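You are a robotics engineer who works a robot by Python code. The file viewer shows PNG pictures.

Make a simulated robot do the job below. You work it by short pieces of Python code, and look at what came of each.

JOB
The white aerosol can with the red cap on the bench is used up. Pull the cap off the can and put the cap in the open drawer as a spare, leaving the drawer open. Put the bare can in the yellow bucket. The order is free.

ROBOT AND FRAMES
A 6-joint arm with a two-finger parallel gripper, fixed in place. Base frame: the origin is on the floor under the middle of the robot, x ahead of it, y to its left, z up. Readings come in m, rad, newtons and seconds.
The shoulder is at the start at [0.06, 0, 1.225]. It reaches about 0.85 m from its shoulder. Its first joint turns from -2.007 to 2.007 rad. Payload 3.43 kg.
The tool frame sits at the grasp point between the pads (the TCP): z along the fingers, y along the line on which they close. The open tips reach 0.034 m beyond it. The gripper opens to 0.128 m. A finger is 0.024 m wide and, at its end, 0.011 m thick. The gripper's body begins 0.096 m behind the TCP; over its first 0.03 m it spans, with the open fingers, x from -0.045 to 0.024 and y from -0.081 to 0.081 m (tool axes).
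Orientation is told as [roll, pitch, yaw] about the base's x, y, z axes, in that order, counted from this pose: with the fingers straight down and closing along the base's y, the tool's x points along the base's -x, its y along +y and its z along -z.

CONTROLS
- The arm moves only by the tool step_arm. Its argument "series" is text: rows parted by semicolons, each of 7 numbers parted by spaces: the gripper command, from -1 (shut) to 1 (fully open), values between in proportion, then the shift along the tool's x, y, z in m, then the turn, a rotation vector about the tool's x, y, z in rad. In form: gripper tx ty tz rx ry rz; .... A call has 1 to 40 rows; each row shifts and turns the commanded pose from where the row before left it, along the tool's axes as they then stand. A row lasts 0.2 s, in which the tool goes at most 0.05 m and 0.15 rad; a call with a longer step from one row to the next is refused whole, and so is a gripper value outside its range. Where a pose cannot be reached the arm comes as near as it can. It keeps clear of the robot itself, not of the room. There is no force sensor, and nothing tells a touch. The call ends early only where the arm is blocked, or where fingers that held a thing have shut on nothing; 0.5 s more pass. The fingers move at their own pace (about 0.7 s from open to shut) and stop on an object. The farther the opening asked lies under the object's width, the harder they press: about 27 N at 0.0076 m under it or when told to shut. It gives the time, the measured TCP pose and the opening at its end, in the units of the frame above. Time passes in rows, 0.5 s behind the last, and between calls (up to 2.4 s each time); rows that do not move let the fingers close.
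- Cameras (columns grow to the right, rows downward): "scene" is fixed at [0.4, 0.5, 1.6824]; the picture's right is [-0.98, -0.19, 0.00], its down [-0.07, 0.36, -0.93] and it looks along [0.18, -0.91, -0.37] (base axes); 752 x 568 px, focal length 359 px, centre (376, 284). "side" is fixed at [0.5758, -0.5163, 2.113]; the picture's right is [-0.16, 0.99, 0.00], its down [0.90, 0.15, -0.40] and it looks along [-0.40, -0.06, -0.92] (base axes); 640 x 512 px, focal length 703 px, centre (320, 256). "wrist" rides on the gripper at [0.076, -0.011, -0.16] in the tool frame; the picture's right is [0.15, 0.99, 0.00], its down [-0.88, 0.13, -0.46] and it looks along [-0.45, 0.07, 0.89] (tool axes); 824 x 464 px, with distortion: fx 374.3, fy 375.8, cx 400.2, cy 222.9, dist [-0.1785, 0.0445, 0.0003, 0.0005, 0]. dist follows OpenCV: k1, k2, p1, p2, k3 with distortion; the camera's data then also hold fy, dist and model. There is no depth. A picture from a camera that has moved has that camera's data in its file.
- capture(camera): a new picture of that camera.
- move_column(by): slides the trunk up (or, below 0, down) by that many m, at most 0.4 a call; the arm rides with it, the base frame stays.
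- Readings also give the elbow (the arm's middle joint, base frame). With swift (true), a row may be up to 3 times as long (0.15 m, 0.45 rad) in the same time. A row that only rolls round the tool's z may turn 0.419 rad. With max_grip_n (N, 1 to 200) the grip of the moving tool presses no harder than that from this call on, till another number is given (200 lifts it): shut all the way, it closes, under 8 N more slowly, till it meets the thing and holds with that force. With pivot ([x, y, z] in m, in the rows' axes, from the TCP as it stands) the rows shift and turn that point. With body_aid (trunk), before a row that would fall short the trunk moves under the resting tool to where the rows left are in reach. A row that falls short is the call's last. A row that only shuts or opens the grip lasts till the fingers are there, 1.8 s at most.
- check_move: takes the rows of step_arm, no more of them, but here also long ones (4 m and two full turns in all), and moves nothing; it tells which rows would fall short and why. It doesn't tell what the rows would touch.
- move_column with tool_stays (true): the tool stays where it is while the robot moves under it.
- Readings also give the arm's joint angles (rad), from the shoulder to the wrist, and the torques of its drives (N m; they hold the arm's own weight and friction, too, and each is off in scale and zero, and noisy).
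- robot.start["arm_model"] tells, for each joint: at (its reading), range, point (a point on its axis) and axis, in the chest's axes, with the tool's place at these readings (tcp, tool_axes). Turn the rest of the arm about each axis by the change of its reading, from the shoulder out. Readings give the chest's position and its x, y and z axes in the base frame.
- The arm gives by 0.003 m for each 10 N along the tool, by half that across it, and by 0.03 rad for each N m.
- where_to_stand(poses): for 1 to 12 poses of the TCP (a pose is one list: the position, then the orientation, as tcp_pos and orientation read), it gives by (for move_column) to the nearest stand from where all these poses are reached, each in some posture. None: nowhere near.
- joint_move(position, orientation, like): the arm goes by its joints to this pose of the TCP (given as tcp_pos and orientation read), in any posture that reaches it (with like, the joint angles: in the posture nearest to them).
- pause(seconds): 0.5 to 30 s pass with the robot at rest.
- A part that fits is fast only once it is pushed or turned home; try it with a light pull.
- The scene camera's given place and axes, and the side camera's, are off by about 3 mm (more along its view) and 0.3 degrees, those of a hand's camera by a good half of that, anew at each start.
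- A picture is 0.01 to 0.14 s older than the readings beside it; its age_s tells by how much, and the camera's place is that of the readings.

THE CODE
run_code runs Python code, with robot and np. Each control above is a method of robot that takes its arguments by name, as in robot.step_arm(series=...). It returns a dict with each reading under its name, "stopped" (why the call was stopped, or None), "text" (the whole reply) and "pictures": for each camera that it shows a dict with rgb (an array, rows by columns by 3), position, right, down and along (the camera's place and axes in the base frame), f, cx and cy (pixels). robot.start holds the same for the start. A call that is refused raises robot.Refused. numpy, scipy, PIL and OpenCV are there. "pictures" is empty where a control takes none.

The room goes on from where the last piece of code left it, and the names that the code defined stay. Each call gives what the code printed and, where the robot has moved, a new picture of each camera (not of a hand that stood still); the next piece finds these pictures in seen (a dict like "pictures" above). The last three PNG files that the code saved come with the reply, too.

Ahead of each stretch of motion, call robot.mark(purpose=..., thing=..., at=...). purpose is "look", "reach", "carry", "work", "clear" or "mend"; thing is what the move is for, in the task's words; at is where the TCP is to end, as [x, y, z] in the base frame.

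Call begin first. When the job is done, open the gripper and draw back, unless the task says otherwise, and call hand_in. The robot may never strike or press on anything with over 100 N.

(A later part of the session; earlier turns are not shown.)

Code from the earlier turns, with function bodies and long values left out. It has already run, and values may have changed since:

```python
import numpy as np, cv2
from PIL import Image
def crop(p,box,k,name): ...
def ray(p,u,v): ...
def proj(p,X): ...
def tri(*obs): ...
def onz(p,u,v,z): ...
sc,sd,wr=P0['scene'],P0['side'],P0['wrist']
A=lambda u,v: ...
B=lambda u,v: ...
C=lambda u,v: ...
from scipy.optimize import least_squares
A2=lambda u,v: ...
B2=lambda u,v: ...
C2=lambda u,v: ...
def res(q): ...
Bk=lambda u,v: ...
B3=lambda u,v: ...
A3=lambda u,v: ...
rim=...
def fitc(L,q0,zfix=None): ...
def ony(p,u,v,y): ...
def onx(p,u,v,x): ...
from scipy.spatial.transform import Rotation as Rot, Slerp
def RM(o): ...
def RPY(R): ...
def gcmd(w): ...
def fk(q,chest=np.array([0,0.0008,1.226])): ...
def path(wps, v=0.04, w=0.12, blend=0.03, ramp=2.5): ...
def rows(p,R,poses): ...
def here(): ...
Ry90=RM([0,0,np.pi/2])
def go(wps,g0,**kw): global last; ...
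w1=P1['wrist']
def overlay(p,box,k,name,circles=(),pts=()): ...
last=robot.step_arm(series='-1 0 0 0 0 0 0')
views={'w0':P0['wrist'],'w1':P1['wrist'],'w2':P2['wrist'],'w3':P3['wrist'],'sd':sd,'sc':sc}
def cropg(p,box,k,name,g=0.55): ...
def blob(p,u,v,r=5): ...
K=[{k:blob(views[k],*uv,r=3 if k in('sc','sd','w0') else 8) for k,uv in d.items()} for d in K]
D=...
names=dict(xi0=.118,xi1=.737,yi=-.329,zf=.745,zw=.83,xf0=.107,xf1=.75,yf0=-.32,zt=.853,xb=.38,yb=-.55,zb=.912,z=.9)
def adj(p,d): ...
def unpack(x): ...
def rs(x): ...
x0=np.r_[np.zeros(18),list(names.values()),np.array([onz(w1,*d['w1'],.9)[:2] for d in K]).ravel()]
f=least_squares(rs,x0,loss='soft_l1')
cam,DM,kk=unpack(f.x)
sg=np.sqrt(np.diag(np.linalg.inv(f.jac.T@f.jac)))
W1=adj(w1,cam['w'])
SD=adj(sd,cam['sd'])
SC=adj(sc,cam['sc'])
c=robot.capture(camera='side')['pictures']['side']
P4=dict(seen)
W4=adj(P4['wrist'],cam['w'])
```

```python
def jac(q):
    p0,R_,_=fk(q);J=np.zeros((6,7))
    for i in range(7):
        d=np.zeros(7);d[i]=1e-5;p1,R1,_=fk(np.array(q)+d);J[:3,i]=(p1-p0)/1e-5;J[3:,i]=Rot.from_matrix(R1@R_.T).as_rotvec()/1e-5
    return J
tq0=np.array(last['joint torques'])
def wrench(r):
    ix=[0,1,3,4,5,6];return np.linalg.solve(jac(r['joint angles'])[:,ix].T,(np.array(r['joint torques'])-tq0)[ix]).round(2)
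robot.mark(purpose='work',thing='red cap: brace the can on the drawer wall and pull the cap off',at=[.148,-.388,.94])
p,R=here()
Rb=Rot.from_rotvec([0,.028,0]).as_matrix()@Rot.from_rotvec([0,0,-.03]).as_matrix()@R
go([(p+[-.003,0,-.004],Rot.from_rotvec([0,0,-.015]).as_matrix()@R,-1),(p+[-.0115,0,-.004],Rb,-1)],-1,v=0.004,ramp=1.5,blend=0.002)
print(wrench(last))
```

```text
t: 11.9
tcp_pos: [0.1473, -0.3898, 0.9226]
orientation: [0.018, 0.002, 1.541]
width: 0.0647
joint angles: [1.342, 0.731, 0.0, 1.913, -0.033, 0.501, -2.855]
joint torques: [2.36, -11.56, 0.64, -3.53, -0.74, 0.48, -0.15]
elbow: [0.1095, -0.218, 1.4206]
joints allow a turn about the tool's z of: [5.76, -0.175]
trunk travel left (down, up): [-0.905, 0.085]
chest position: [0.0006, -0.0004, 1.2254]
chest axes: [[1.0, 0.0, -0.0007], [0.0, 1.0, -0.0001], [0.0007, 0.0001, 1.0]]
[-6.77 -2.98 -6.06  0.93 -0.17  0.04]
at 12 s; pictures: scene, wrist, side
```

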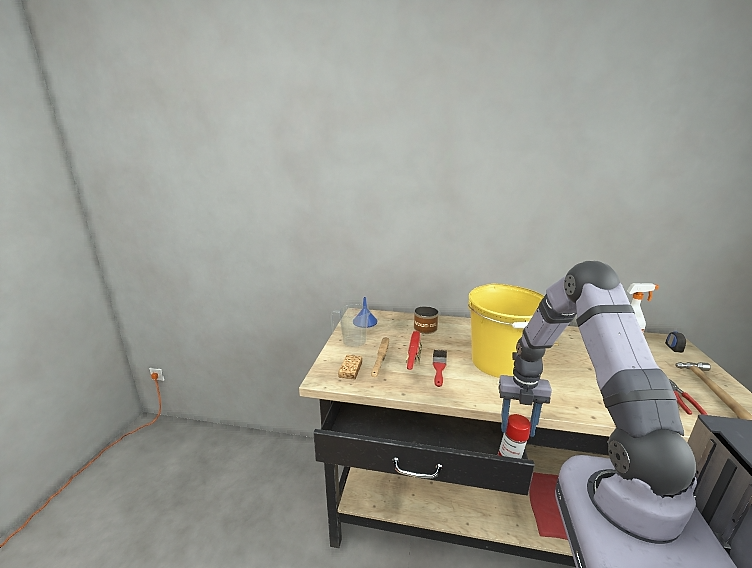

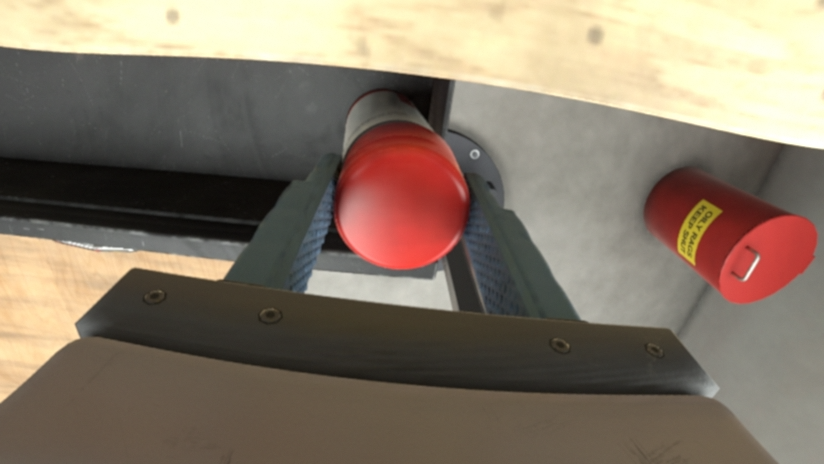

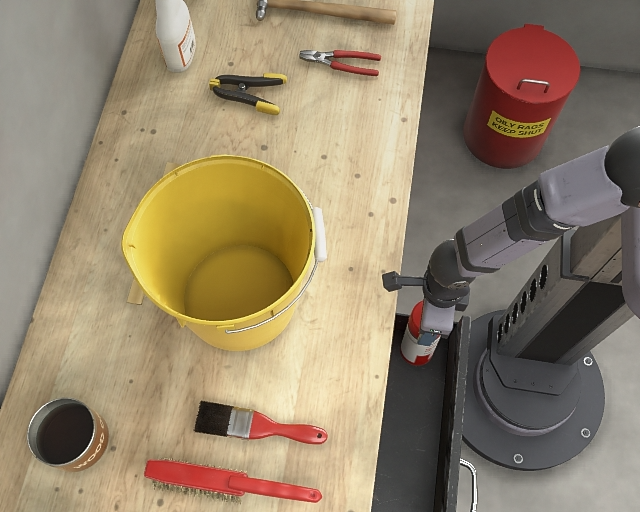

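```python
P5=dict(seen)
def pair(ps,box,k,name,g=.7):
    ims=[np.array(Image.fromarray((255*(p['rgb']/255.)**g).astype(np.uint8)).crop(box).resize(((box[2]-box[0])*k,(box[3]-box[1])*k),Image.BICUBIC)) for p in ps]
    Image.fromarray(np.hstack(ims)).save(name)
pair([P4['scene'],P5['scene']],(490,395,550,470),12,'a.png')
pair([P4['wrist'],P5['wrist']],(315,70,495,280),4,'b.png')
pair([P4['side'],P5['side']],(390,295,460,375),10,'c.png')
```

```text
at 12 s; pictures: a.png, b.png, c.png
```

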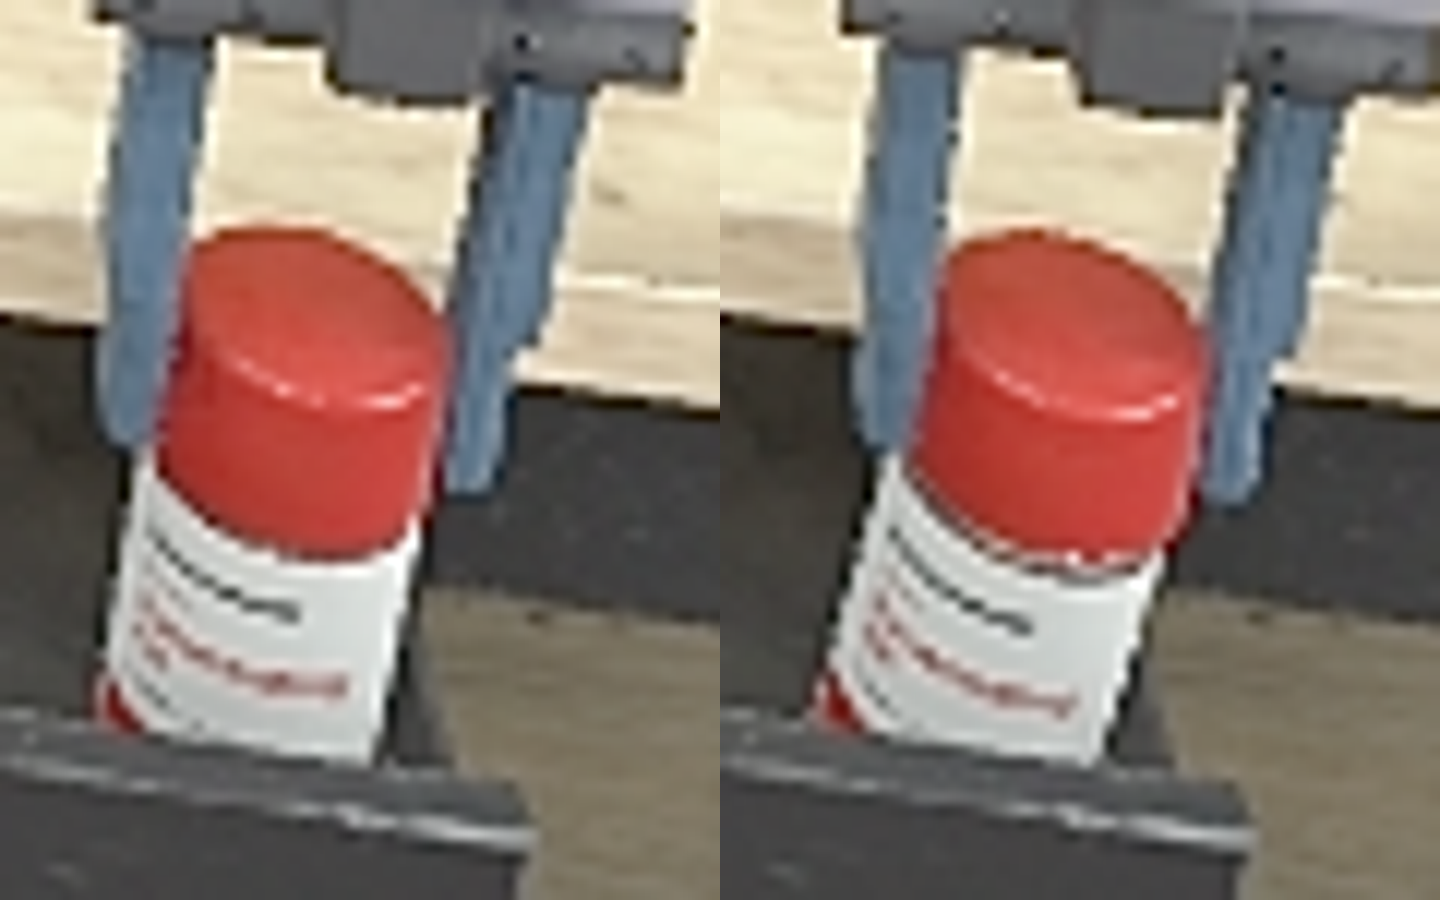

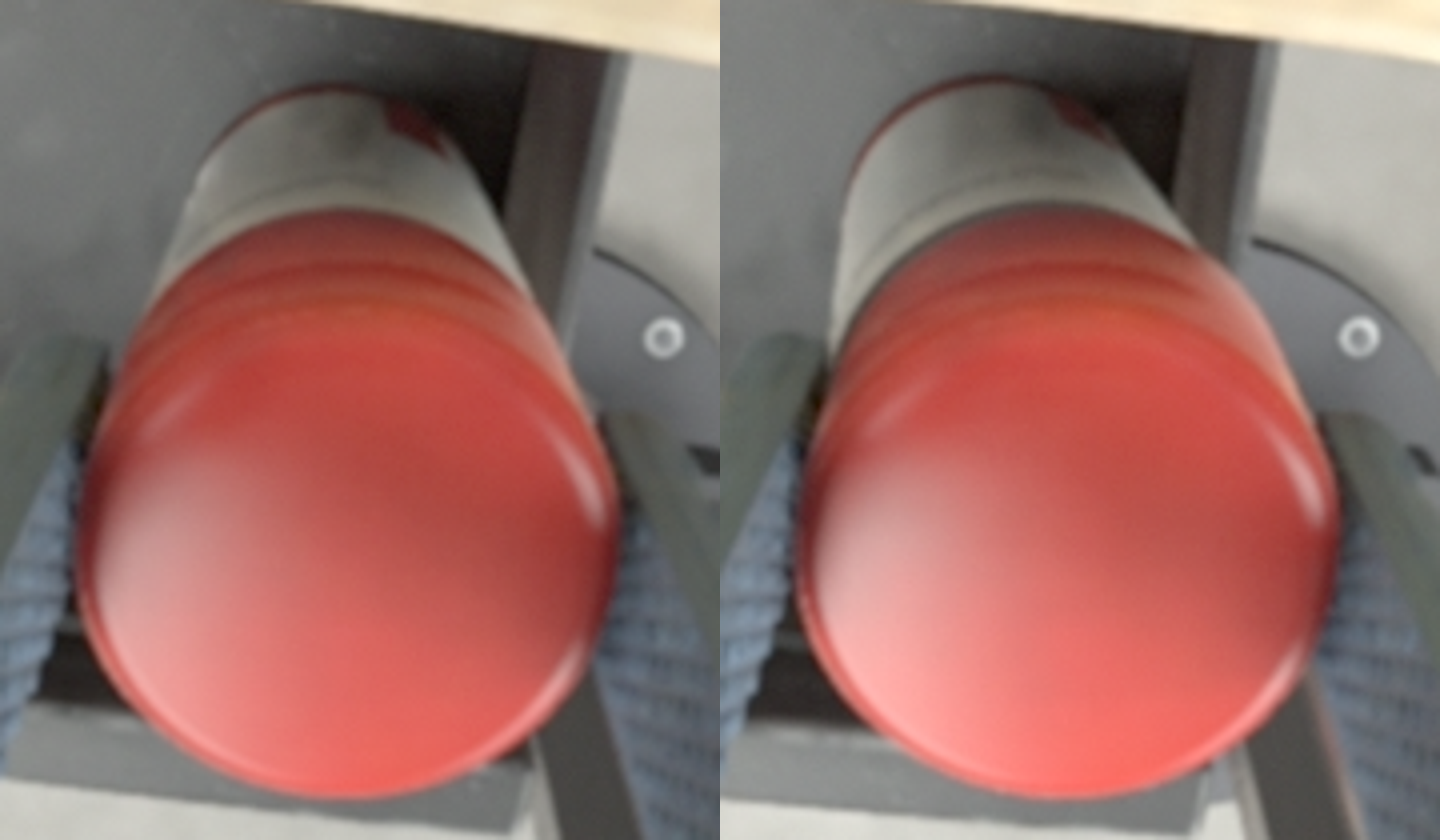

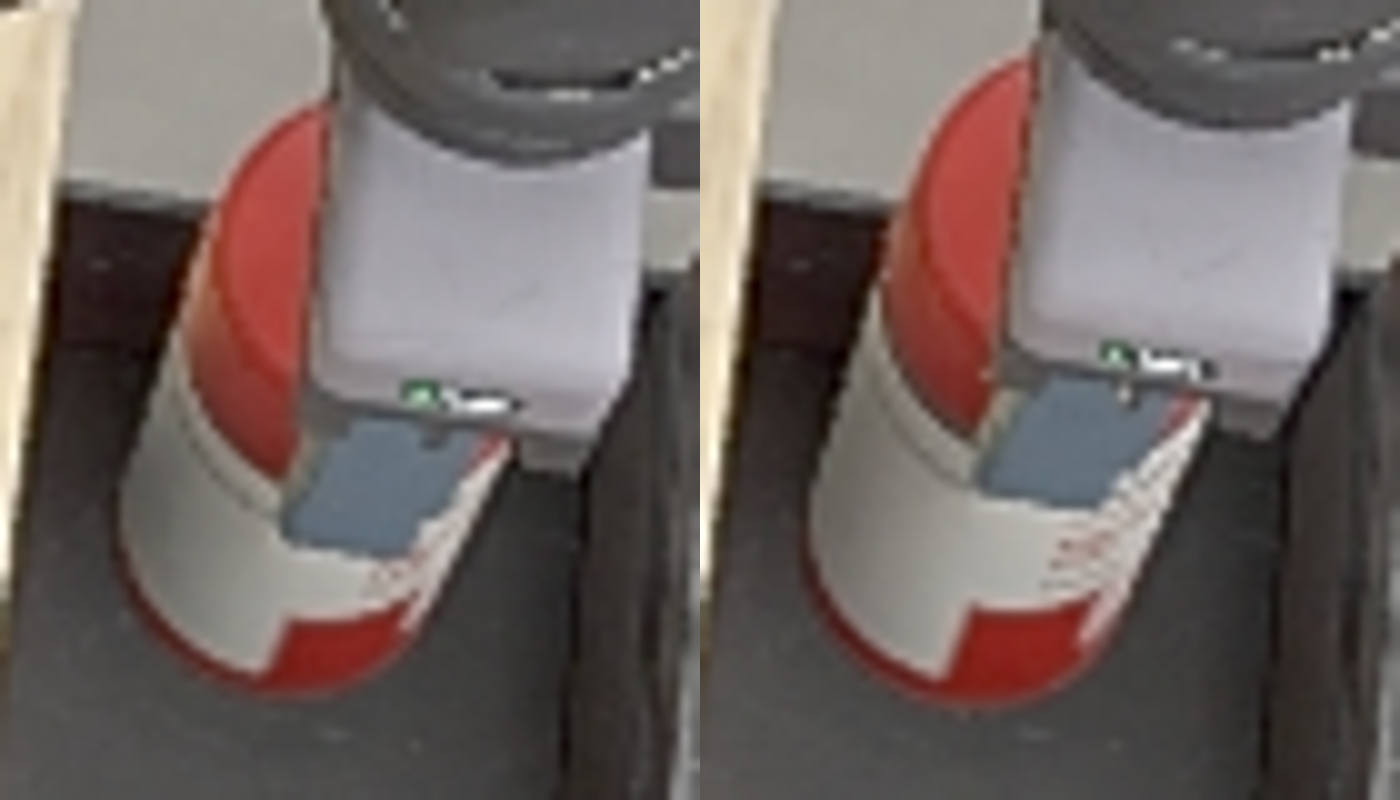

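```python
p,R=here()
Ru=Rot.from_rotvec([0,-.028,0]).as_matrix()@R
go([(p+[.001,0,.007],R,-1),(p+[.011,0,.024],Ru,-1)],-1,v=0.005,ramp=1.5,blend=0.003)
print(wrench(last))
c={k:robot.capture(camera=k)['pictures'][k] for k in('scene','wrist','side')}
pair([P5['scene'],c['scene']],(490,395,550,470),12,'a.png')
pair([P5['wrist'],c['wrist']],(315,70,495,280),4,'b.png')
pair([P5['side'],c['side']],(390,295,460,375),10,'c.png')
```

```text
t: 13.7
tcp_pos: [0.1562, -0.3894, 0.9429]
orientation: [0.005, -0.005, 1.542]
width: 0.0647
joint angles: [1.328, 0.679, 0.0, 1.915, -0.003, 0.555, -2.866]
joint torques: [-0.06, -12.59, 0.62, -4.91, 0.06, 0.06, -0.17]
elbow: [0.1106, -0.2074, 1.4347]
joints allow a turn about the tool's z of: [5.76, 0.0]
trunk travel left (down, up): [-0.905, 0.085]
chest position: [-0.0002, -0.0001, 1.2247]
chest axes: [[1.0, 0.0, 0.0], [0.0, 1.0, 0.0001], [0.0, -0.0001, 1.0]]
[-0.08 -4.93 -4.6   1.44 -0.24  0.06]
at 14 s; pictures: scene, wrist, side, a.png, b.png, c.png
```

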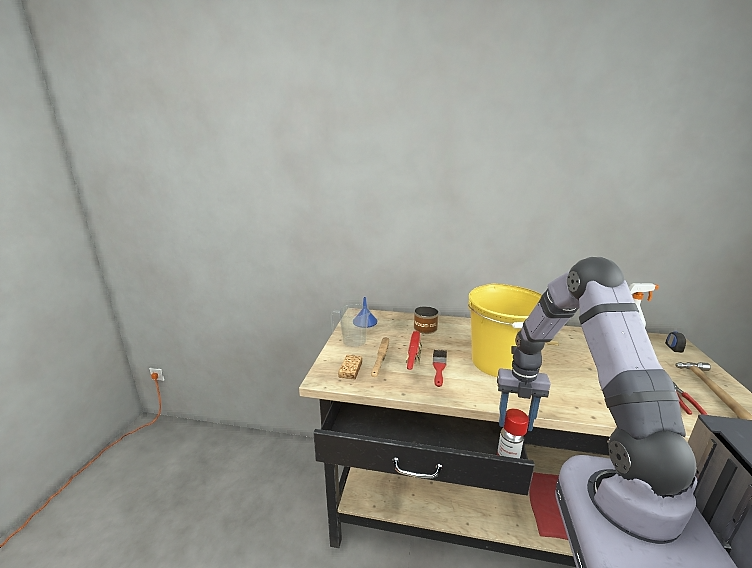

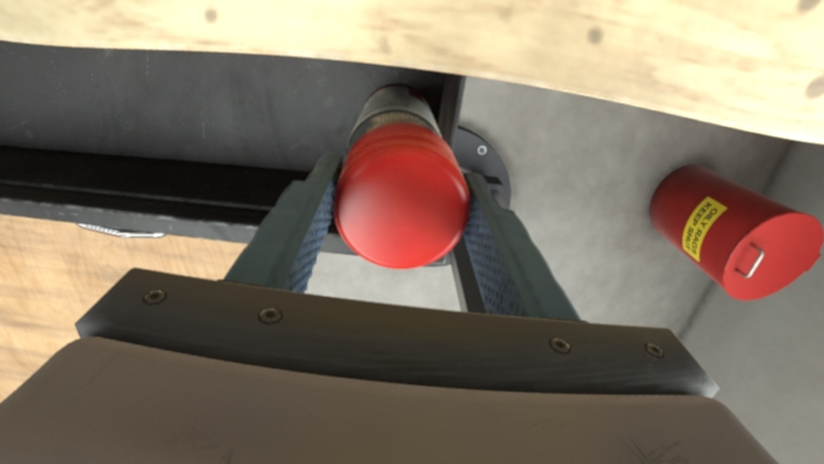

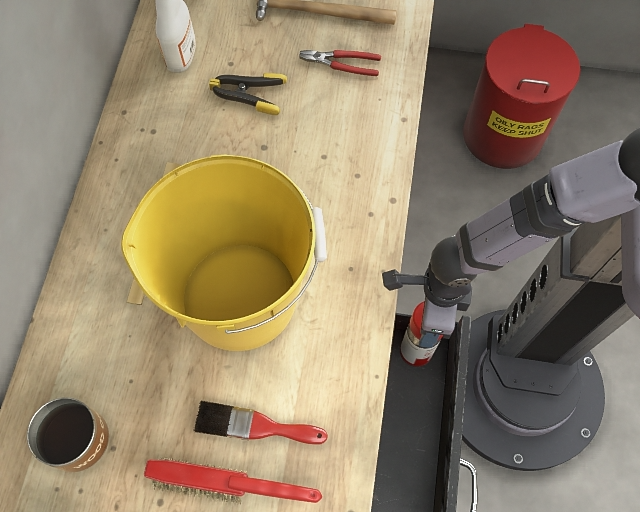

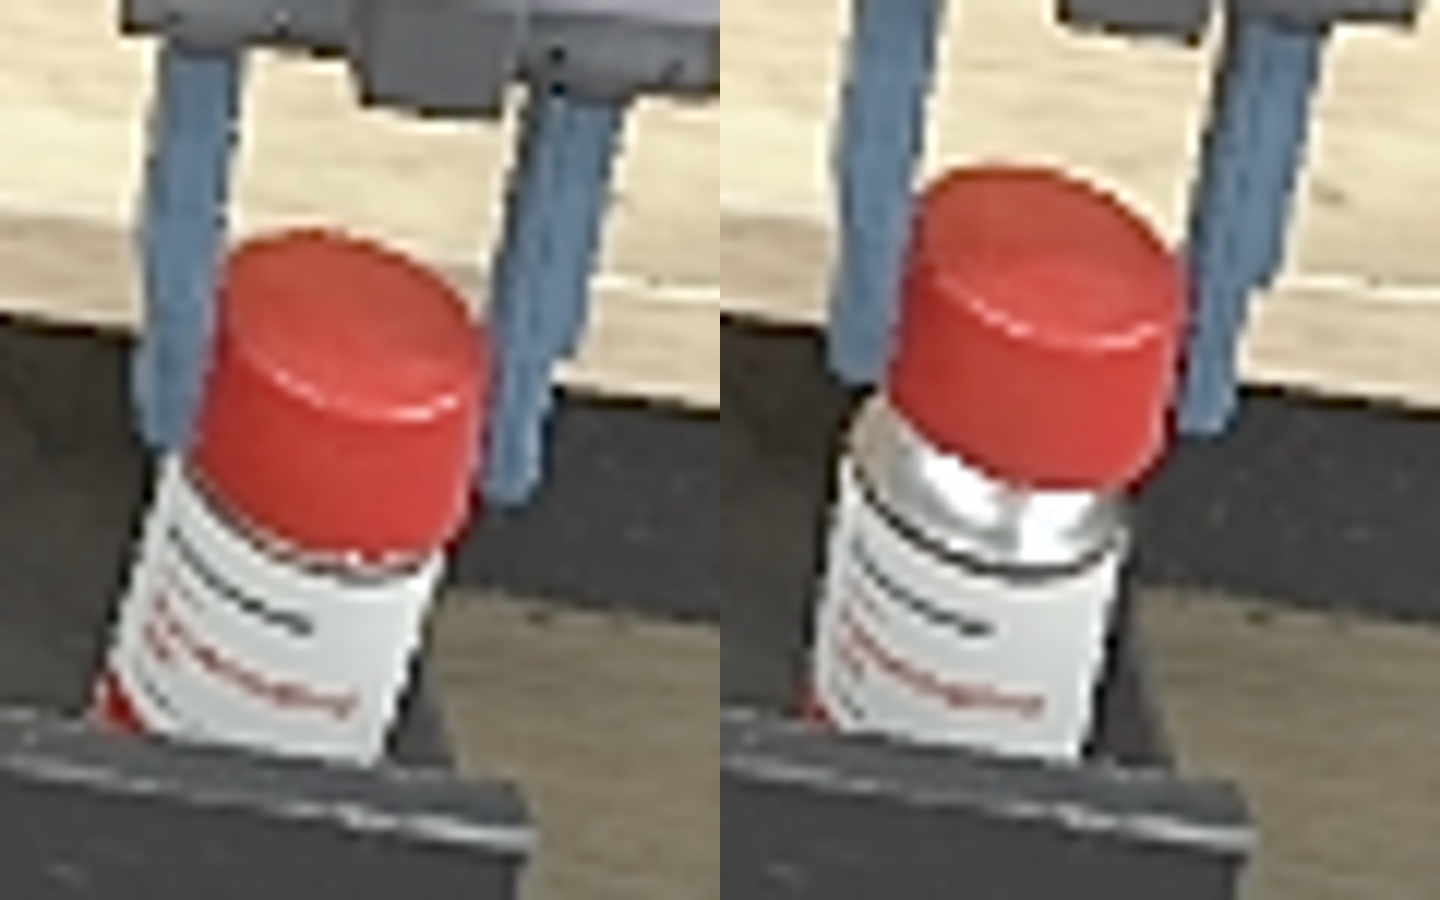

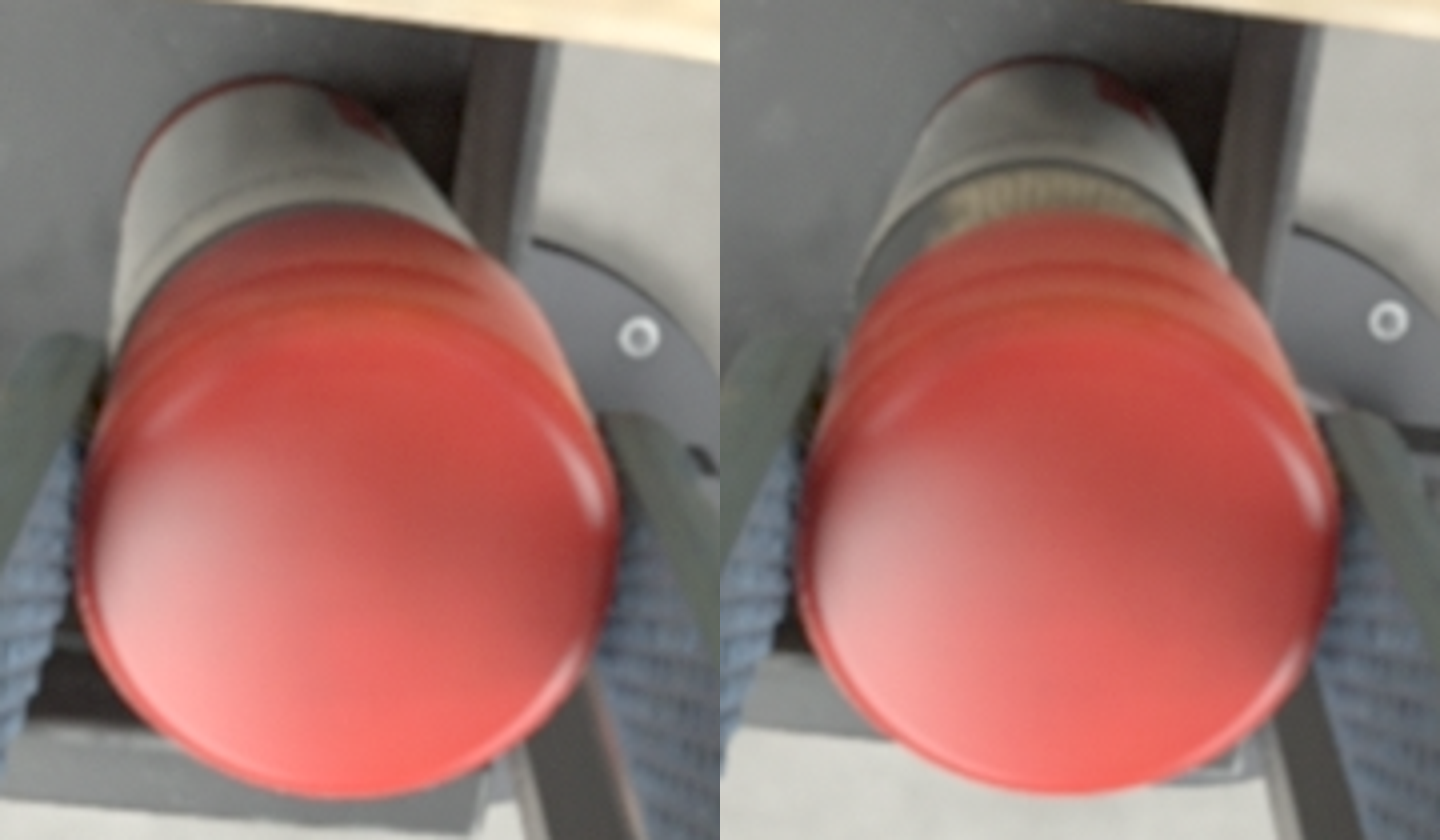

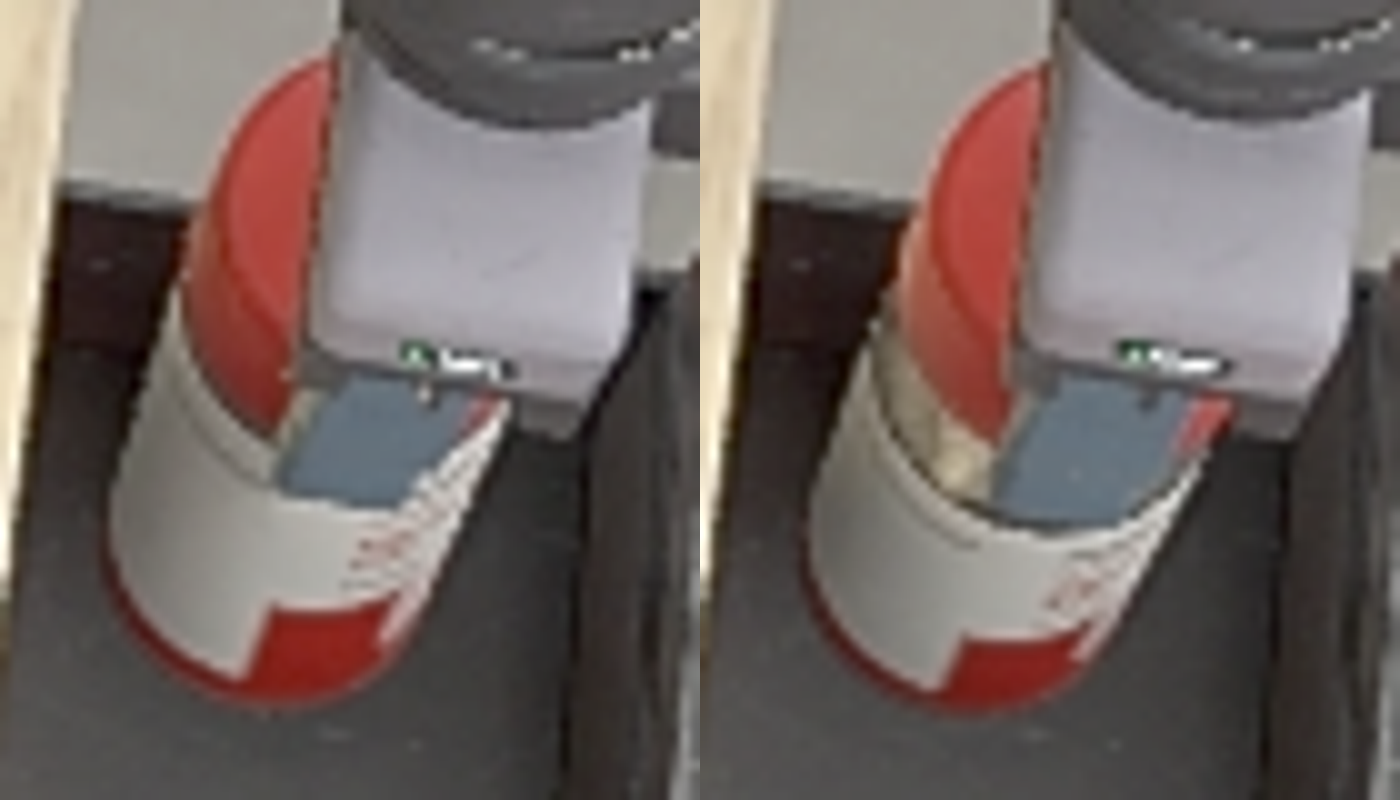

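```python
P6=dict(seen)
p,R=here()
a=proj(SC,[[p[0],p[1]+.033,p[2]],[p[0],p[1]+.033,p[2]-.043]]);print((a-[490,395])*12)
robot.mark(purpose='carry',thing='red cap, into the open drawer',at=[.32,-.388,.792])
go([([.159,-.390,.99],R,-1),([.27,-.388,.99],Ry90,-1),([.32,-.388,.92],Ry90,-1),([.32,-.388,.793],Ry90,-1)],-1,v=0.03,blend=0.02,ramp=3.5)
c={k:robot.capture(camera=k)['pictures'][k] for k in('wrist','side')}
pair([P6['wrist'],c['wrist']],(315,70,495,280),4,'b.png')
pair([c['side']],(360,300,480,470),7,'c.png')
```

```text
[[337.72455963 362.90999031]
 [311.42481958 505.14464401]]
t: 17.3
tcp_pos: [0.3229, -0.3862, 0.7949]
orientation: [-0.006, 0.002, 1.572]
width: 0.0647
joint angles: [0.977, 1.218, 0.0, 1.426, 0.009, 0.492, -2.555]
joint torques: [0.11, -15.99, 0.58, -4.71, -0.01, 0.08, -0.19]
elbow: [0.2229, -0.241, 1.2959]
joints allow a turn about the tool's z of: [5.585, -0.349]
trunk travel left (down, up): [-0.905, 0.085]
chest position: [-0.0001, -0.0, 1.2247]
chest axes: [[1.0, 0.0, -0.0001], [0.0, 1.0, 0.0], [0.0001, 0.0, 1.0]]
at 17 s; pictures: scene, wrist, side, b.png, c.png
```

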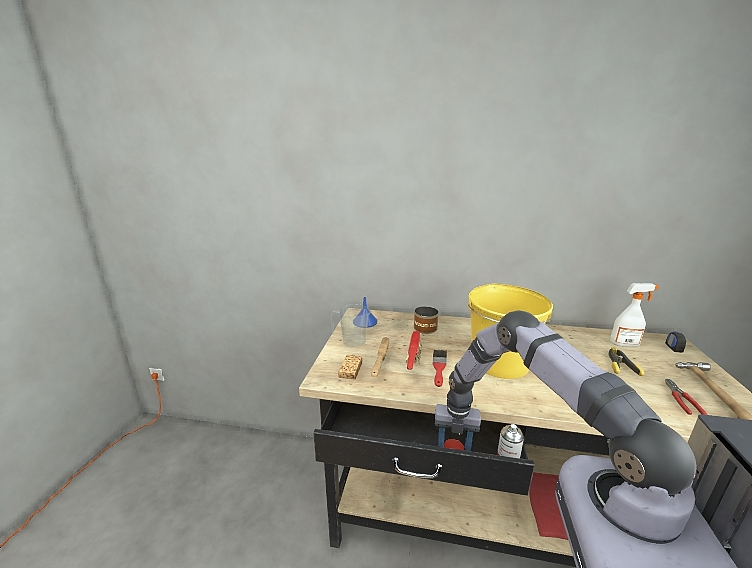

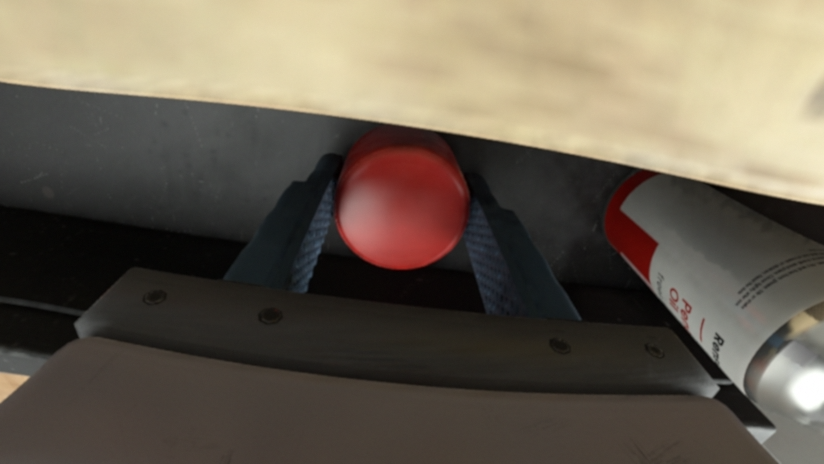

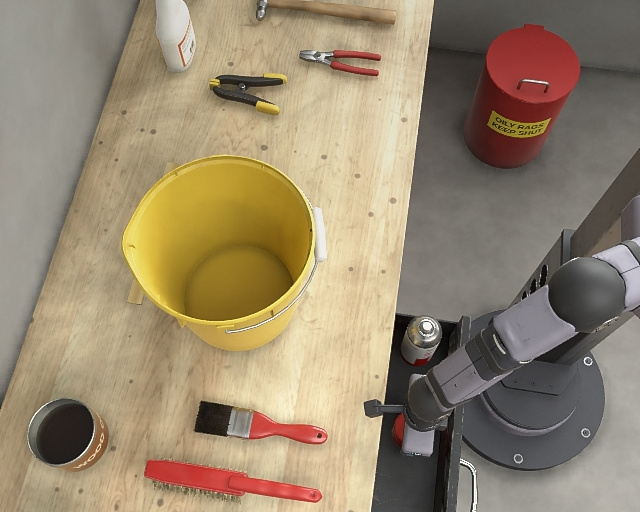

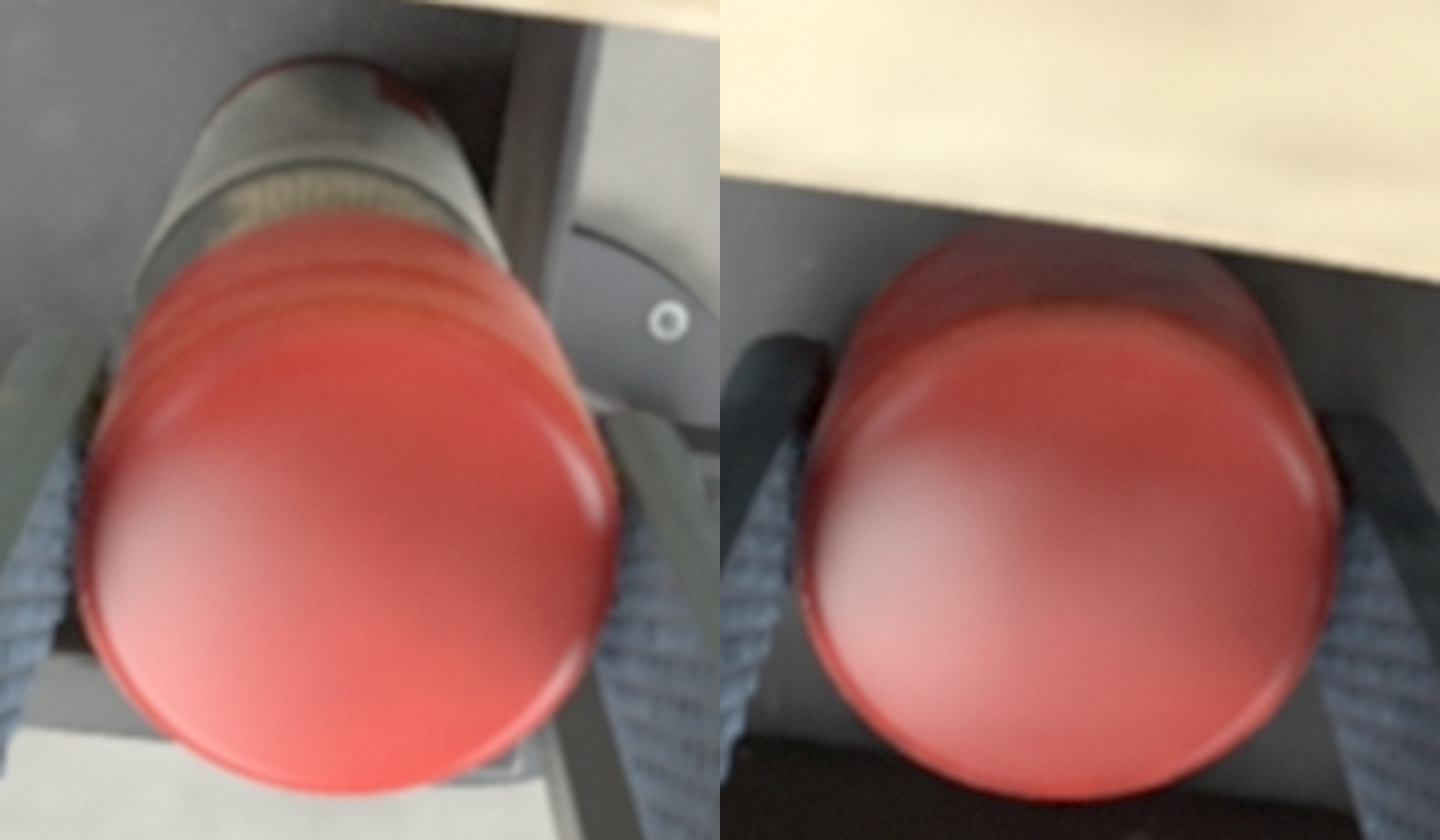

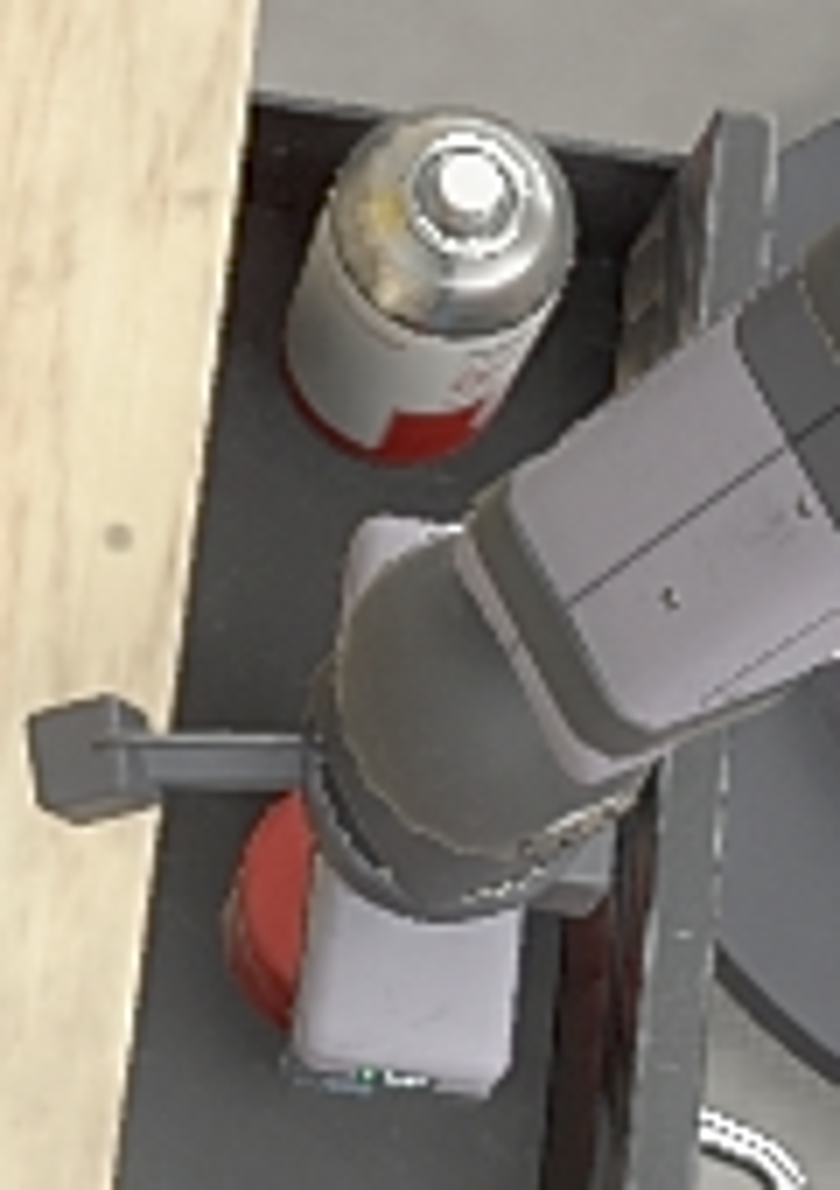

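```python
P7=dict(seen);W7=adj(P7['wrist'],cam['w']);SD7=adj(P7['side'],cam['sd']);SC7=adj(P7['scene'],cam['sc'])
print('floor',ony(W7,315,253.5,-.327),ony(W7,470,271,-.327))
cn=np.array([.1595,-.392])
circ=[(*cn,.749,.033),(*cn,.876,.033),(*cn,.912,.007)]
for q,b,k,n in((W7,(570,140,824,464),3,'a.png'),(SD7,(390,305,455,375),12,'b.png'),(SC7,(490,415,535,465),16,'c.png')):
    q=dict(q);q['rgb']=(255*(q['rgb']/255.)**.65).astype(np.uint8);overlay(q,b,k,n,circ)
rim2=[((SD if p is sd else SC if p is sc else adj(wr,cam['w'])),u,v) for p,u,v in rim]
print(fitc(rim2,[.154,-.733,.14,1.16]))
```

```text
floor [ 0.3686 -0.327   0.752 ] [ 0.2658 -0.327   0.7501]
(array([ 0.1547, -0.7302,  0.141 ,  1.1642]), array([-0.003, -0.004, -0.004, -0.004, -0.003, -0.   , -0.003,  0.004,
       -0.001, -0.001,  0.008,  0.003,  0.013, -0.004, -0.   ]))
at 17 s; pictures: a.png, b.png, c.png
```

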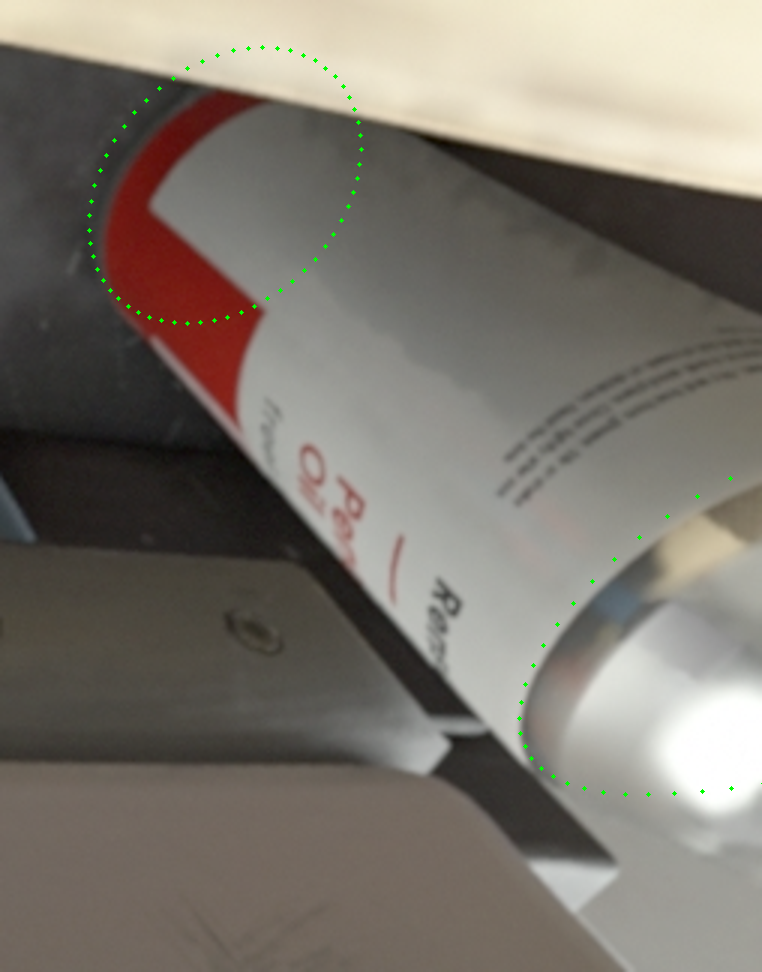

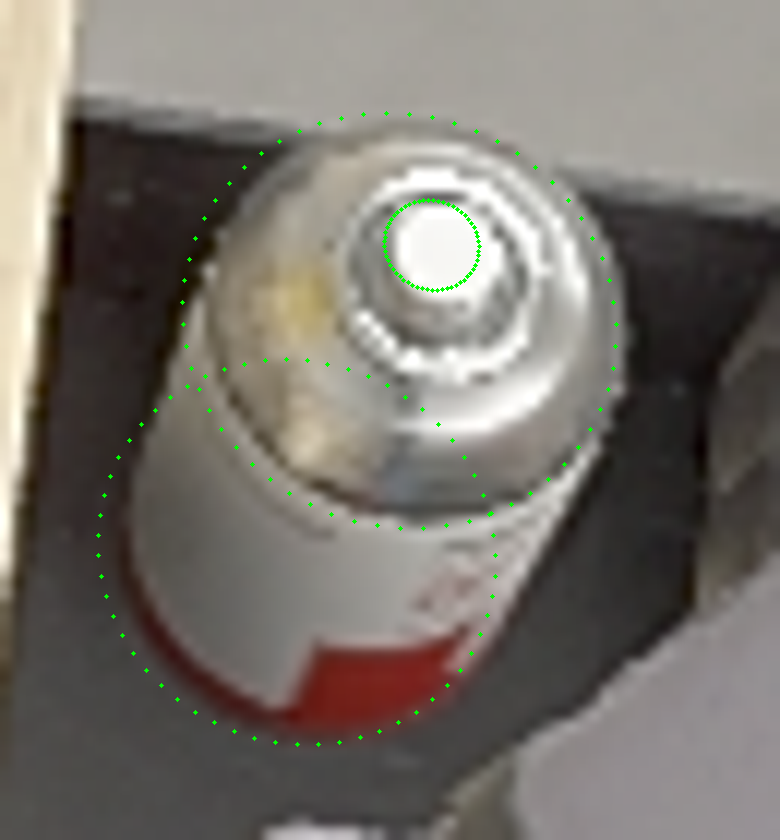

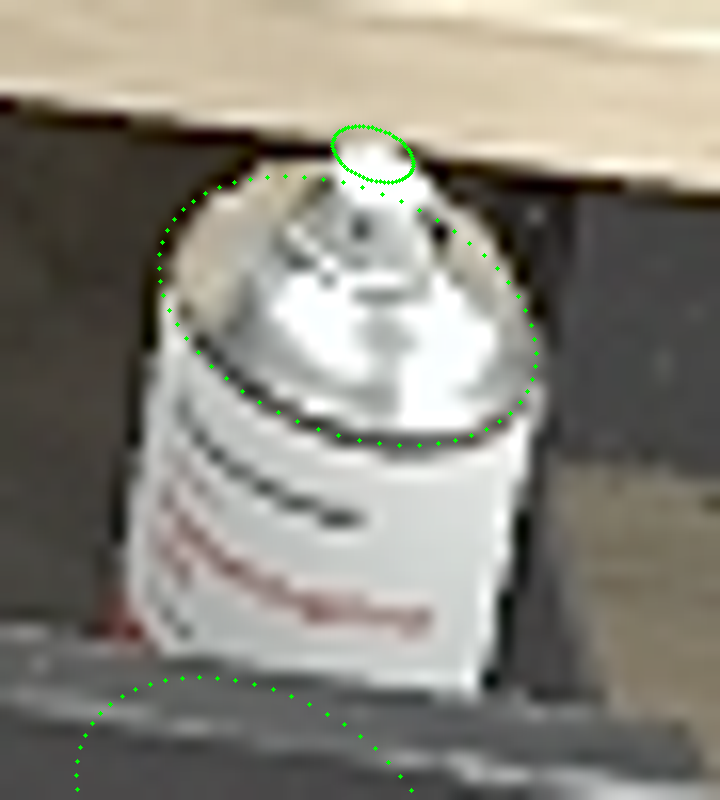

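```python
W0=adj(wr,cam['w'])
print('handle',tri((SD,317,208),(SC,541,325),(W0,185,31)),tri((SD,322,260),(SC,513,325),(W0,204,106)))
bc=np.array([.154,-.732])
circ=[(*bc,1.163,.138),(*bc,.902,.1005)]
overlay(SD,(110,140,340,370),4,'a.png',circ);overlay(SC,(455,275,565,385),9,'b.png',circ);overlay(W0,(0,0,260,220),4,'c.png',circ)
from scipy.optimize import minimize
th=np.linspace(0,2*np.pi,360)
BK=np.vstack([np.stack([bc[0]+r*np.cos(th),bc[1]+r*np.sin(th),z+0*th],1) for r,z in[(.139,1.164),(.133,1.164),(.129,1.15)]+[(.1+.029*t,.905+.245*t) for t in np.linspace(0,.95,14)]])
def sbox(Q,lo,hi):
    lo,hi=np.array(lo),np.array(hi);d=np.abs(Q-(lo+hi)/2)-(hi-lo)/2;return np.linalg.norm(np.maximum(d,0),axis=1)+np.minimum(d.max(1),0)
def scap(Q,a,b,r):
    a,b=np.array(a),np.array(b);t=np.clip((Q-a)@(b-a)/((b-a)@(b-a)),0,1);return np.linalg.norm(Q-a-t[:,None]*(b-a),axis=1)-r
def clear(p,R,X=BK,w=.09):
    Q=(X-p)@R
    return np.array([sbox(Q,[-.025,-.07,-.148],[.025,.07,-.096]).min(),sbox(Q,[-.046,-.02,-.148],[0,.02,-.10]).min(),scap(Q,[0,0,-.15],[0,0,-.251],.036).min(),
      sbox(Q,[-.015,w/2,-.096],[.015,w/2+.017,.034]).min(),sbox(Q,[-.015,-w/2-.017,-.096],[.015,-w/2,.034]).min(),scap(Q,[.03,0,-.17],[.085,-.011,-.175],.022).min()])
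def ik(p,R,q0,chest=np.array([0,0,1.2247])):
    ix=[0,1,3,4,5,6]
    def r_(x):
        q=np.zeros(7);q[ix]=x;a,b,_=fk(q,chest);return np.r_[a-p,.3*Rot.from_matrix(b@R.T).as_rotvec()]
    f=least_squares(r_,np.array(q0)[ix]);q=np.zeros(7);q[ix]=f.x;return q,np.linalg.norm(f.fun)
cn=np.array([.159,-.390])
def grasp(al,h=.112,s=.020,yaw=1.5):
    R=RM([0,0,yaw])@Rot.from_rotvec([0,al,0]).as_matrix();p=np.array([*cn,.75+h])-s*R[:,2];return p,R
ch=np.array([0,0,1.2247])
for al in(0.2,.35,.45,.55):
    pg,Rg=grasp(al);b=Rg.T@(np.array([*cn,.75])-pg);ax=Rg.T@[0,0,1]
    def pose(x):
        q=np.array([x[0],x[1],0,x[2],x[3],x[4],x[5]]);p,R,_=fk(q,ch);return p,R
    def low(x):
        p,R=pose(x);a=R@ax;return (p+R@b)[2]-.033*np.hypot(a[0],a[1])
    def cons(x):
        p,R=pose(x);B_=p+R@b;return np.r_[clear(p,R)-.010,.06-np.hypot(*(B_[:2]-bc))]
    f=minimize(low,[1.44,1.25,.5,0,.9,-2.88],constraints={'type':'ineq','fun':cons},bounds=[(1,1.9),(0,2),(.45,2),(-1,1),(0,2),(-2.88,-2)],method='SLSQP')
    p,R=pose(f.x);print(al,Rg[:,2].round(2),'grasp q',ik(pg,Rg,[1.3,.7,0,2,0,.3,-2.8])[0].round(2),'\n   low',round(f.fun,4),f.x.round(2),p.round(3),RPY(R).round(2),'base',(p+R@b).round(3),'axis',(R@ax).round(2),clear(p,R).round(3))
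```

```text
handle (array([ 0.0753, -0.6011,  1.1406]), [0.0004, 0.0014, 0.0013]) (array([ 0.1612, -0.5802,  1.1416]), [0.0003, 0.0014, 0.0014])
0.2 [-0.01 -0.2  -0.98] grasp q [ 1.27  0.79  0.    2.08 -0.67  0.11 -2.11] 
   low 0.9292 [ 1.41  1.27  0.45 -0.15  0.82 -2.88] [ 0.155 -0.735  1.061] [-0.    0.61  1.54] base [ 0.153 -0.792  0.942] axis [0.01 0.4  0.92] [0.01  0.01  0.017 0.038 0.038 0.061]
0.35 [-0.02 -0.34 -0.94] grasp q [ 1.23  0.78  0.    2.2   0.69 -0.22 -3.43] 
   low 0.9149 [ 1.42  1.3   0.45 -0.04  0.76 -2.88] [ 0.167 -0.74   1.048] [-0.14  0.62  1.44] base [ 0.179 -0.782  0.924] axis [-0.1   0.27  0.96] [0.01  0.01  0.01  0.041 0.029 0.054]
0.45 [-0.03 -0.43 -0.9 ] grasp q [ 1.2   0.8   0.    2.27  0.51 -0.39 -3.22] 
   low 0.9153 [ 1.42  1.3   0.45 -0.05  0.75 -2.88] [ 0.164 -0.742  1.048] [-0.13  0.63  1.45] base [ 0.176 -0.774  0.922] axis [-0.09  0.18  0.98] [0.01  0.011 0.01  0.041 0.03  0.054]
0.55 [-0.04 -0.52 -0.85] grasp q [ 1.16  0.84  0.    2.33  0.47 -0.57 -3.12] 
   low 0.9157 [ 1.43  1.31  0.45  0.06  0.72 -2.88] [ 0.176 -0.745  1.048] [-0.27  0.61  1.33] base [ 0.202 -0.768  0.923] axis [-0.21  0.1   0.97] [0.01  0.014 0.01  0.045 0.02  0.054]
at 17 s; pictures: a.png, b.png, c.png
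```

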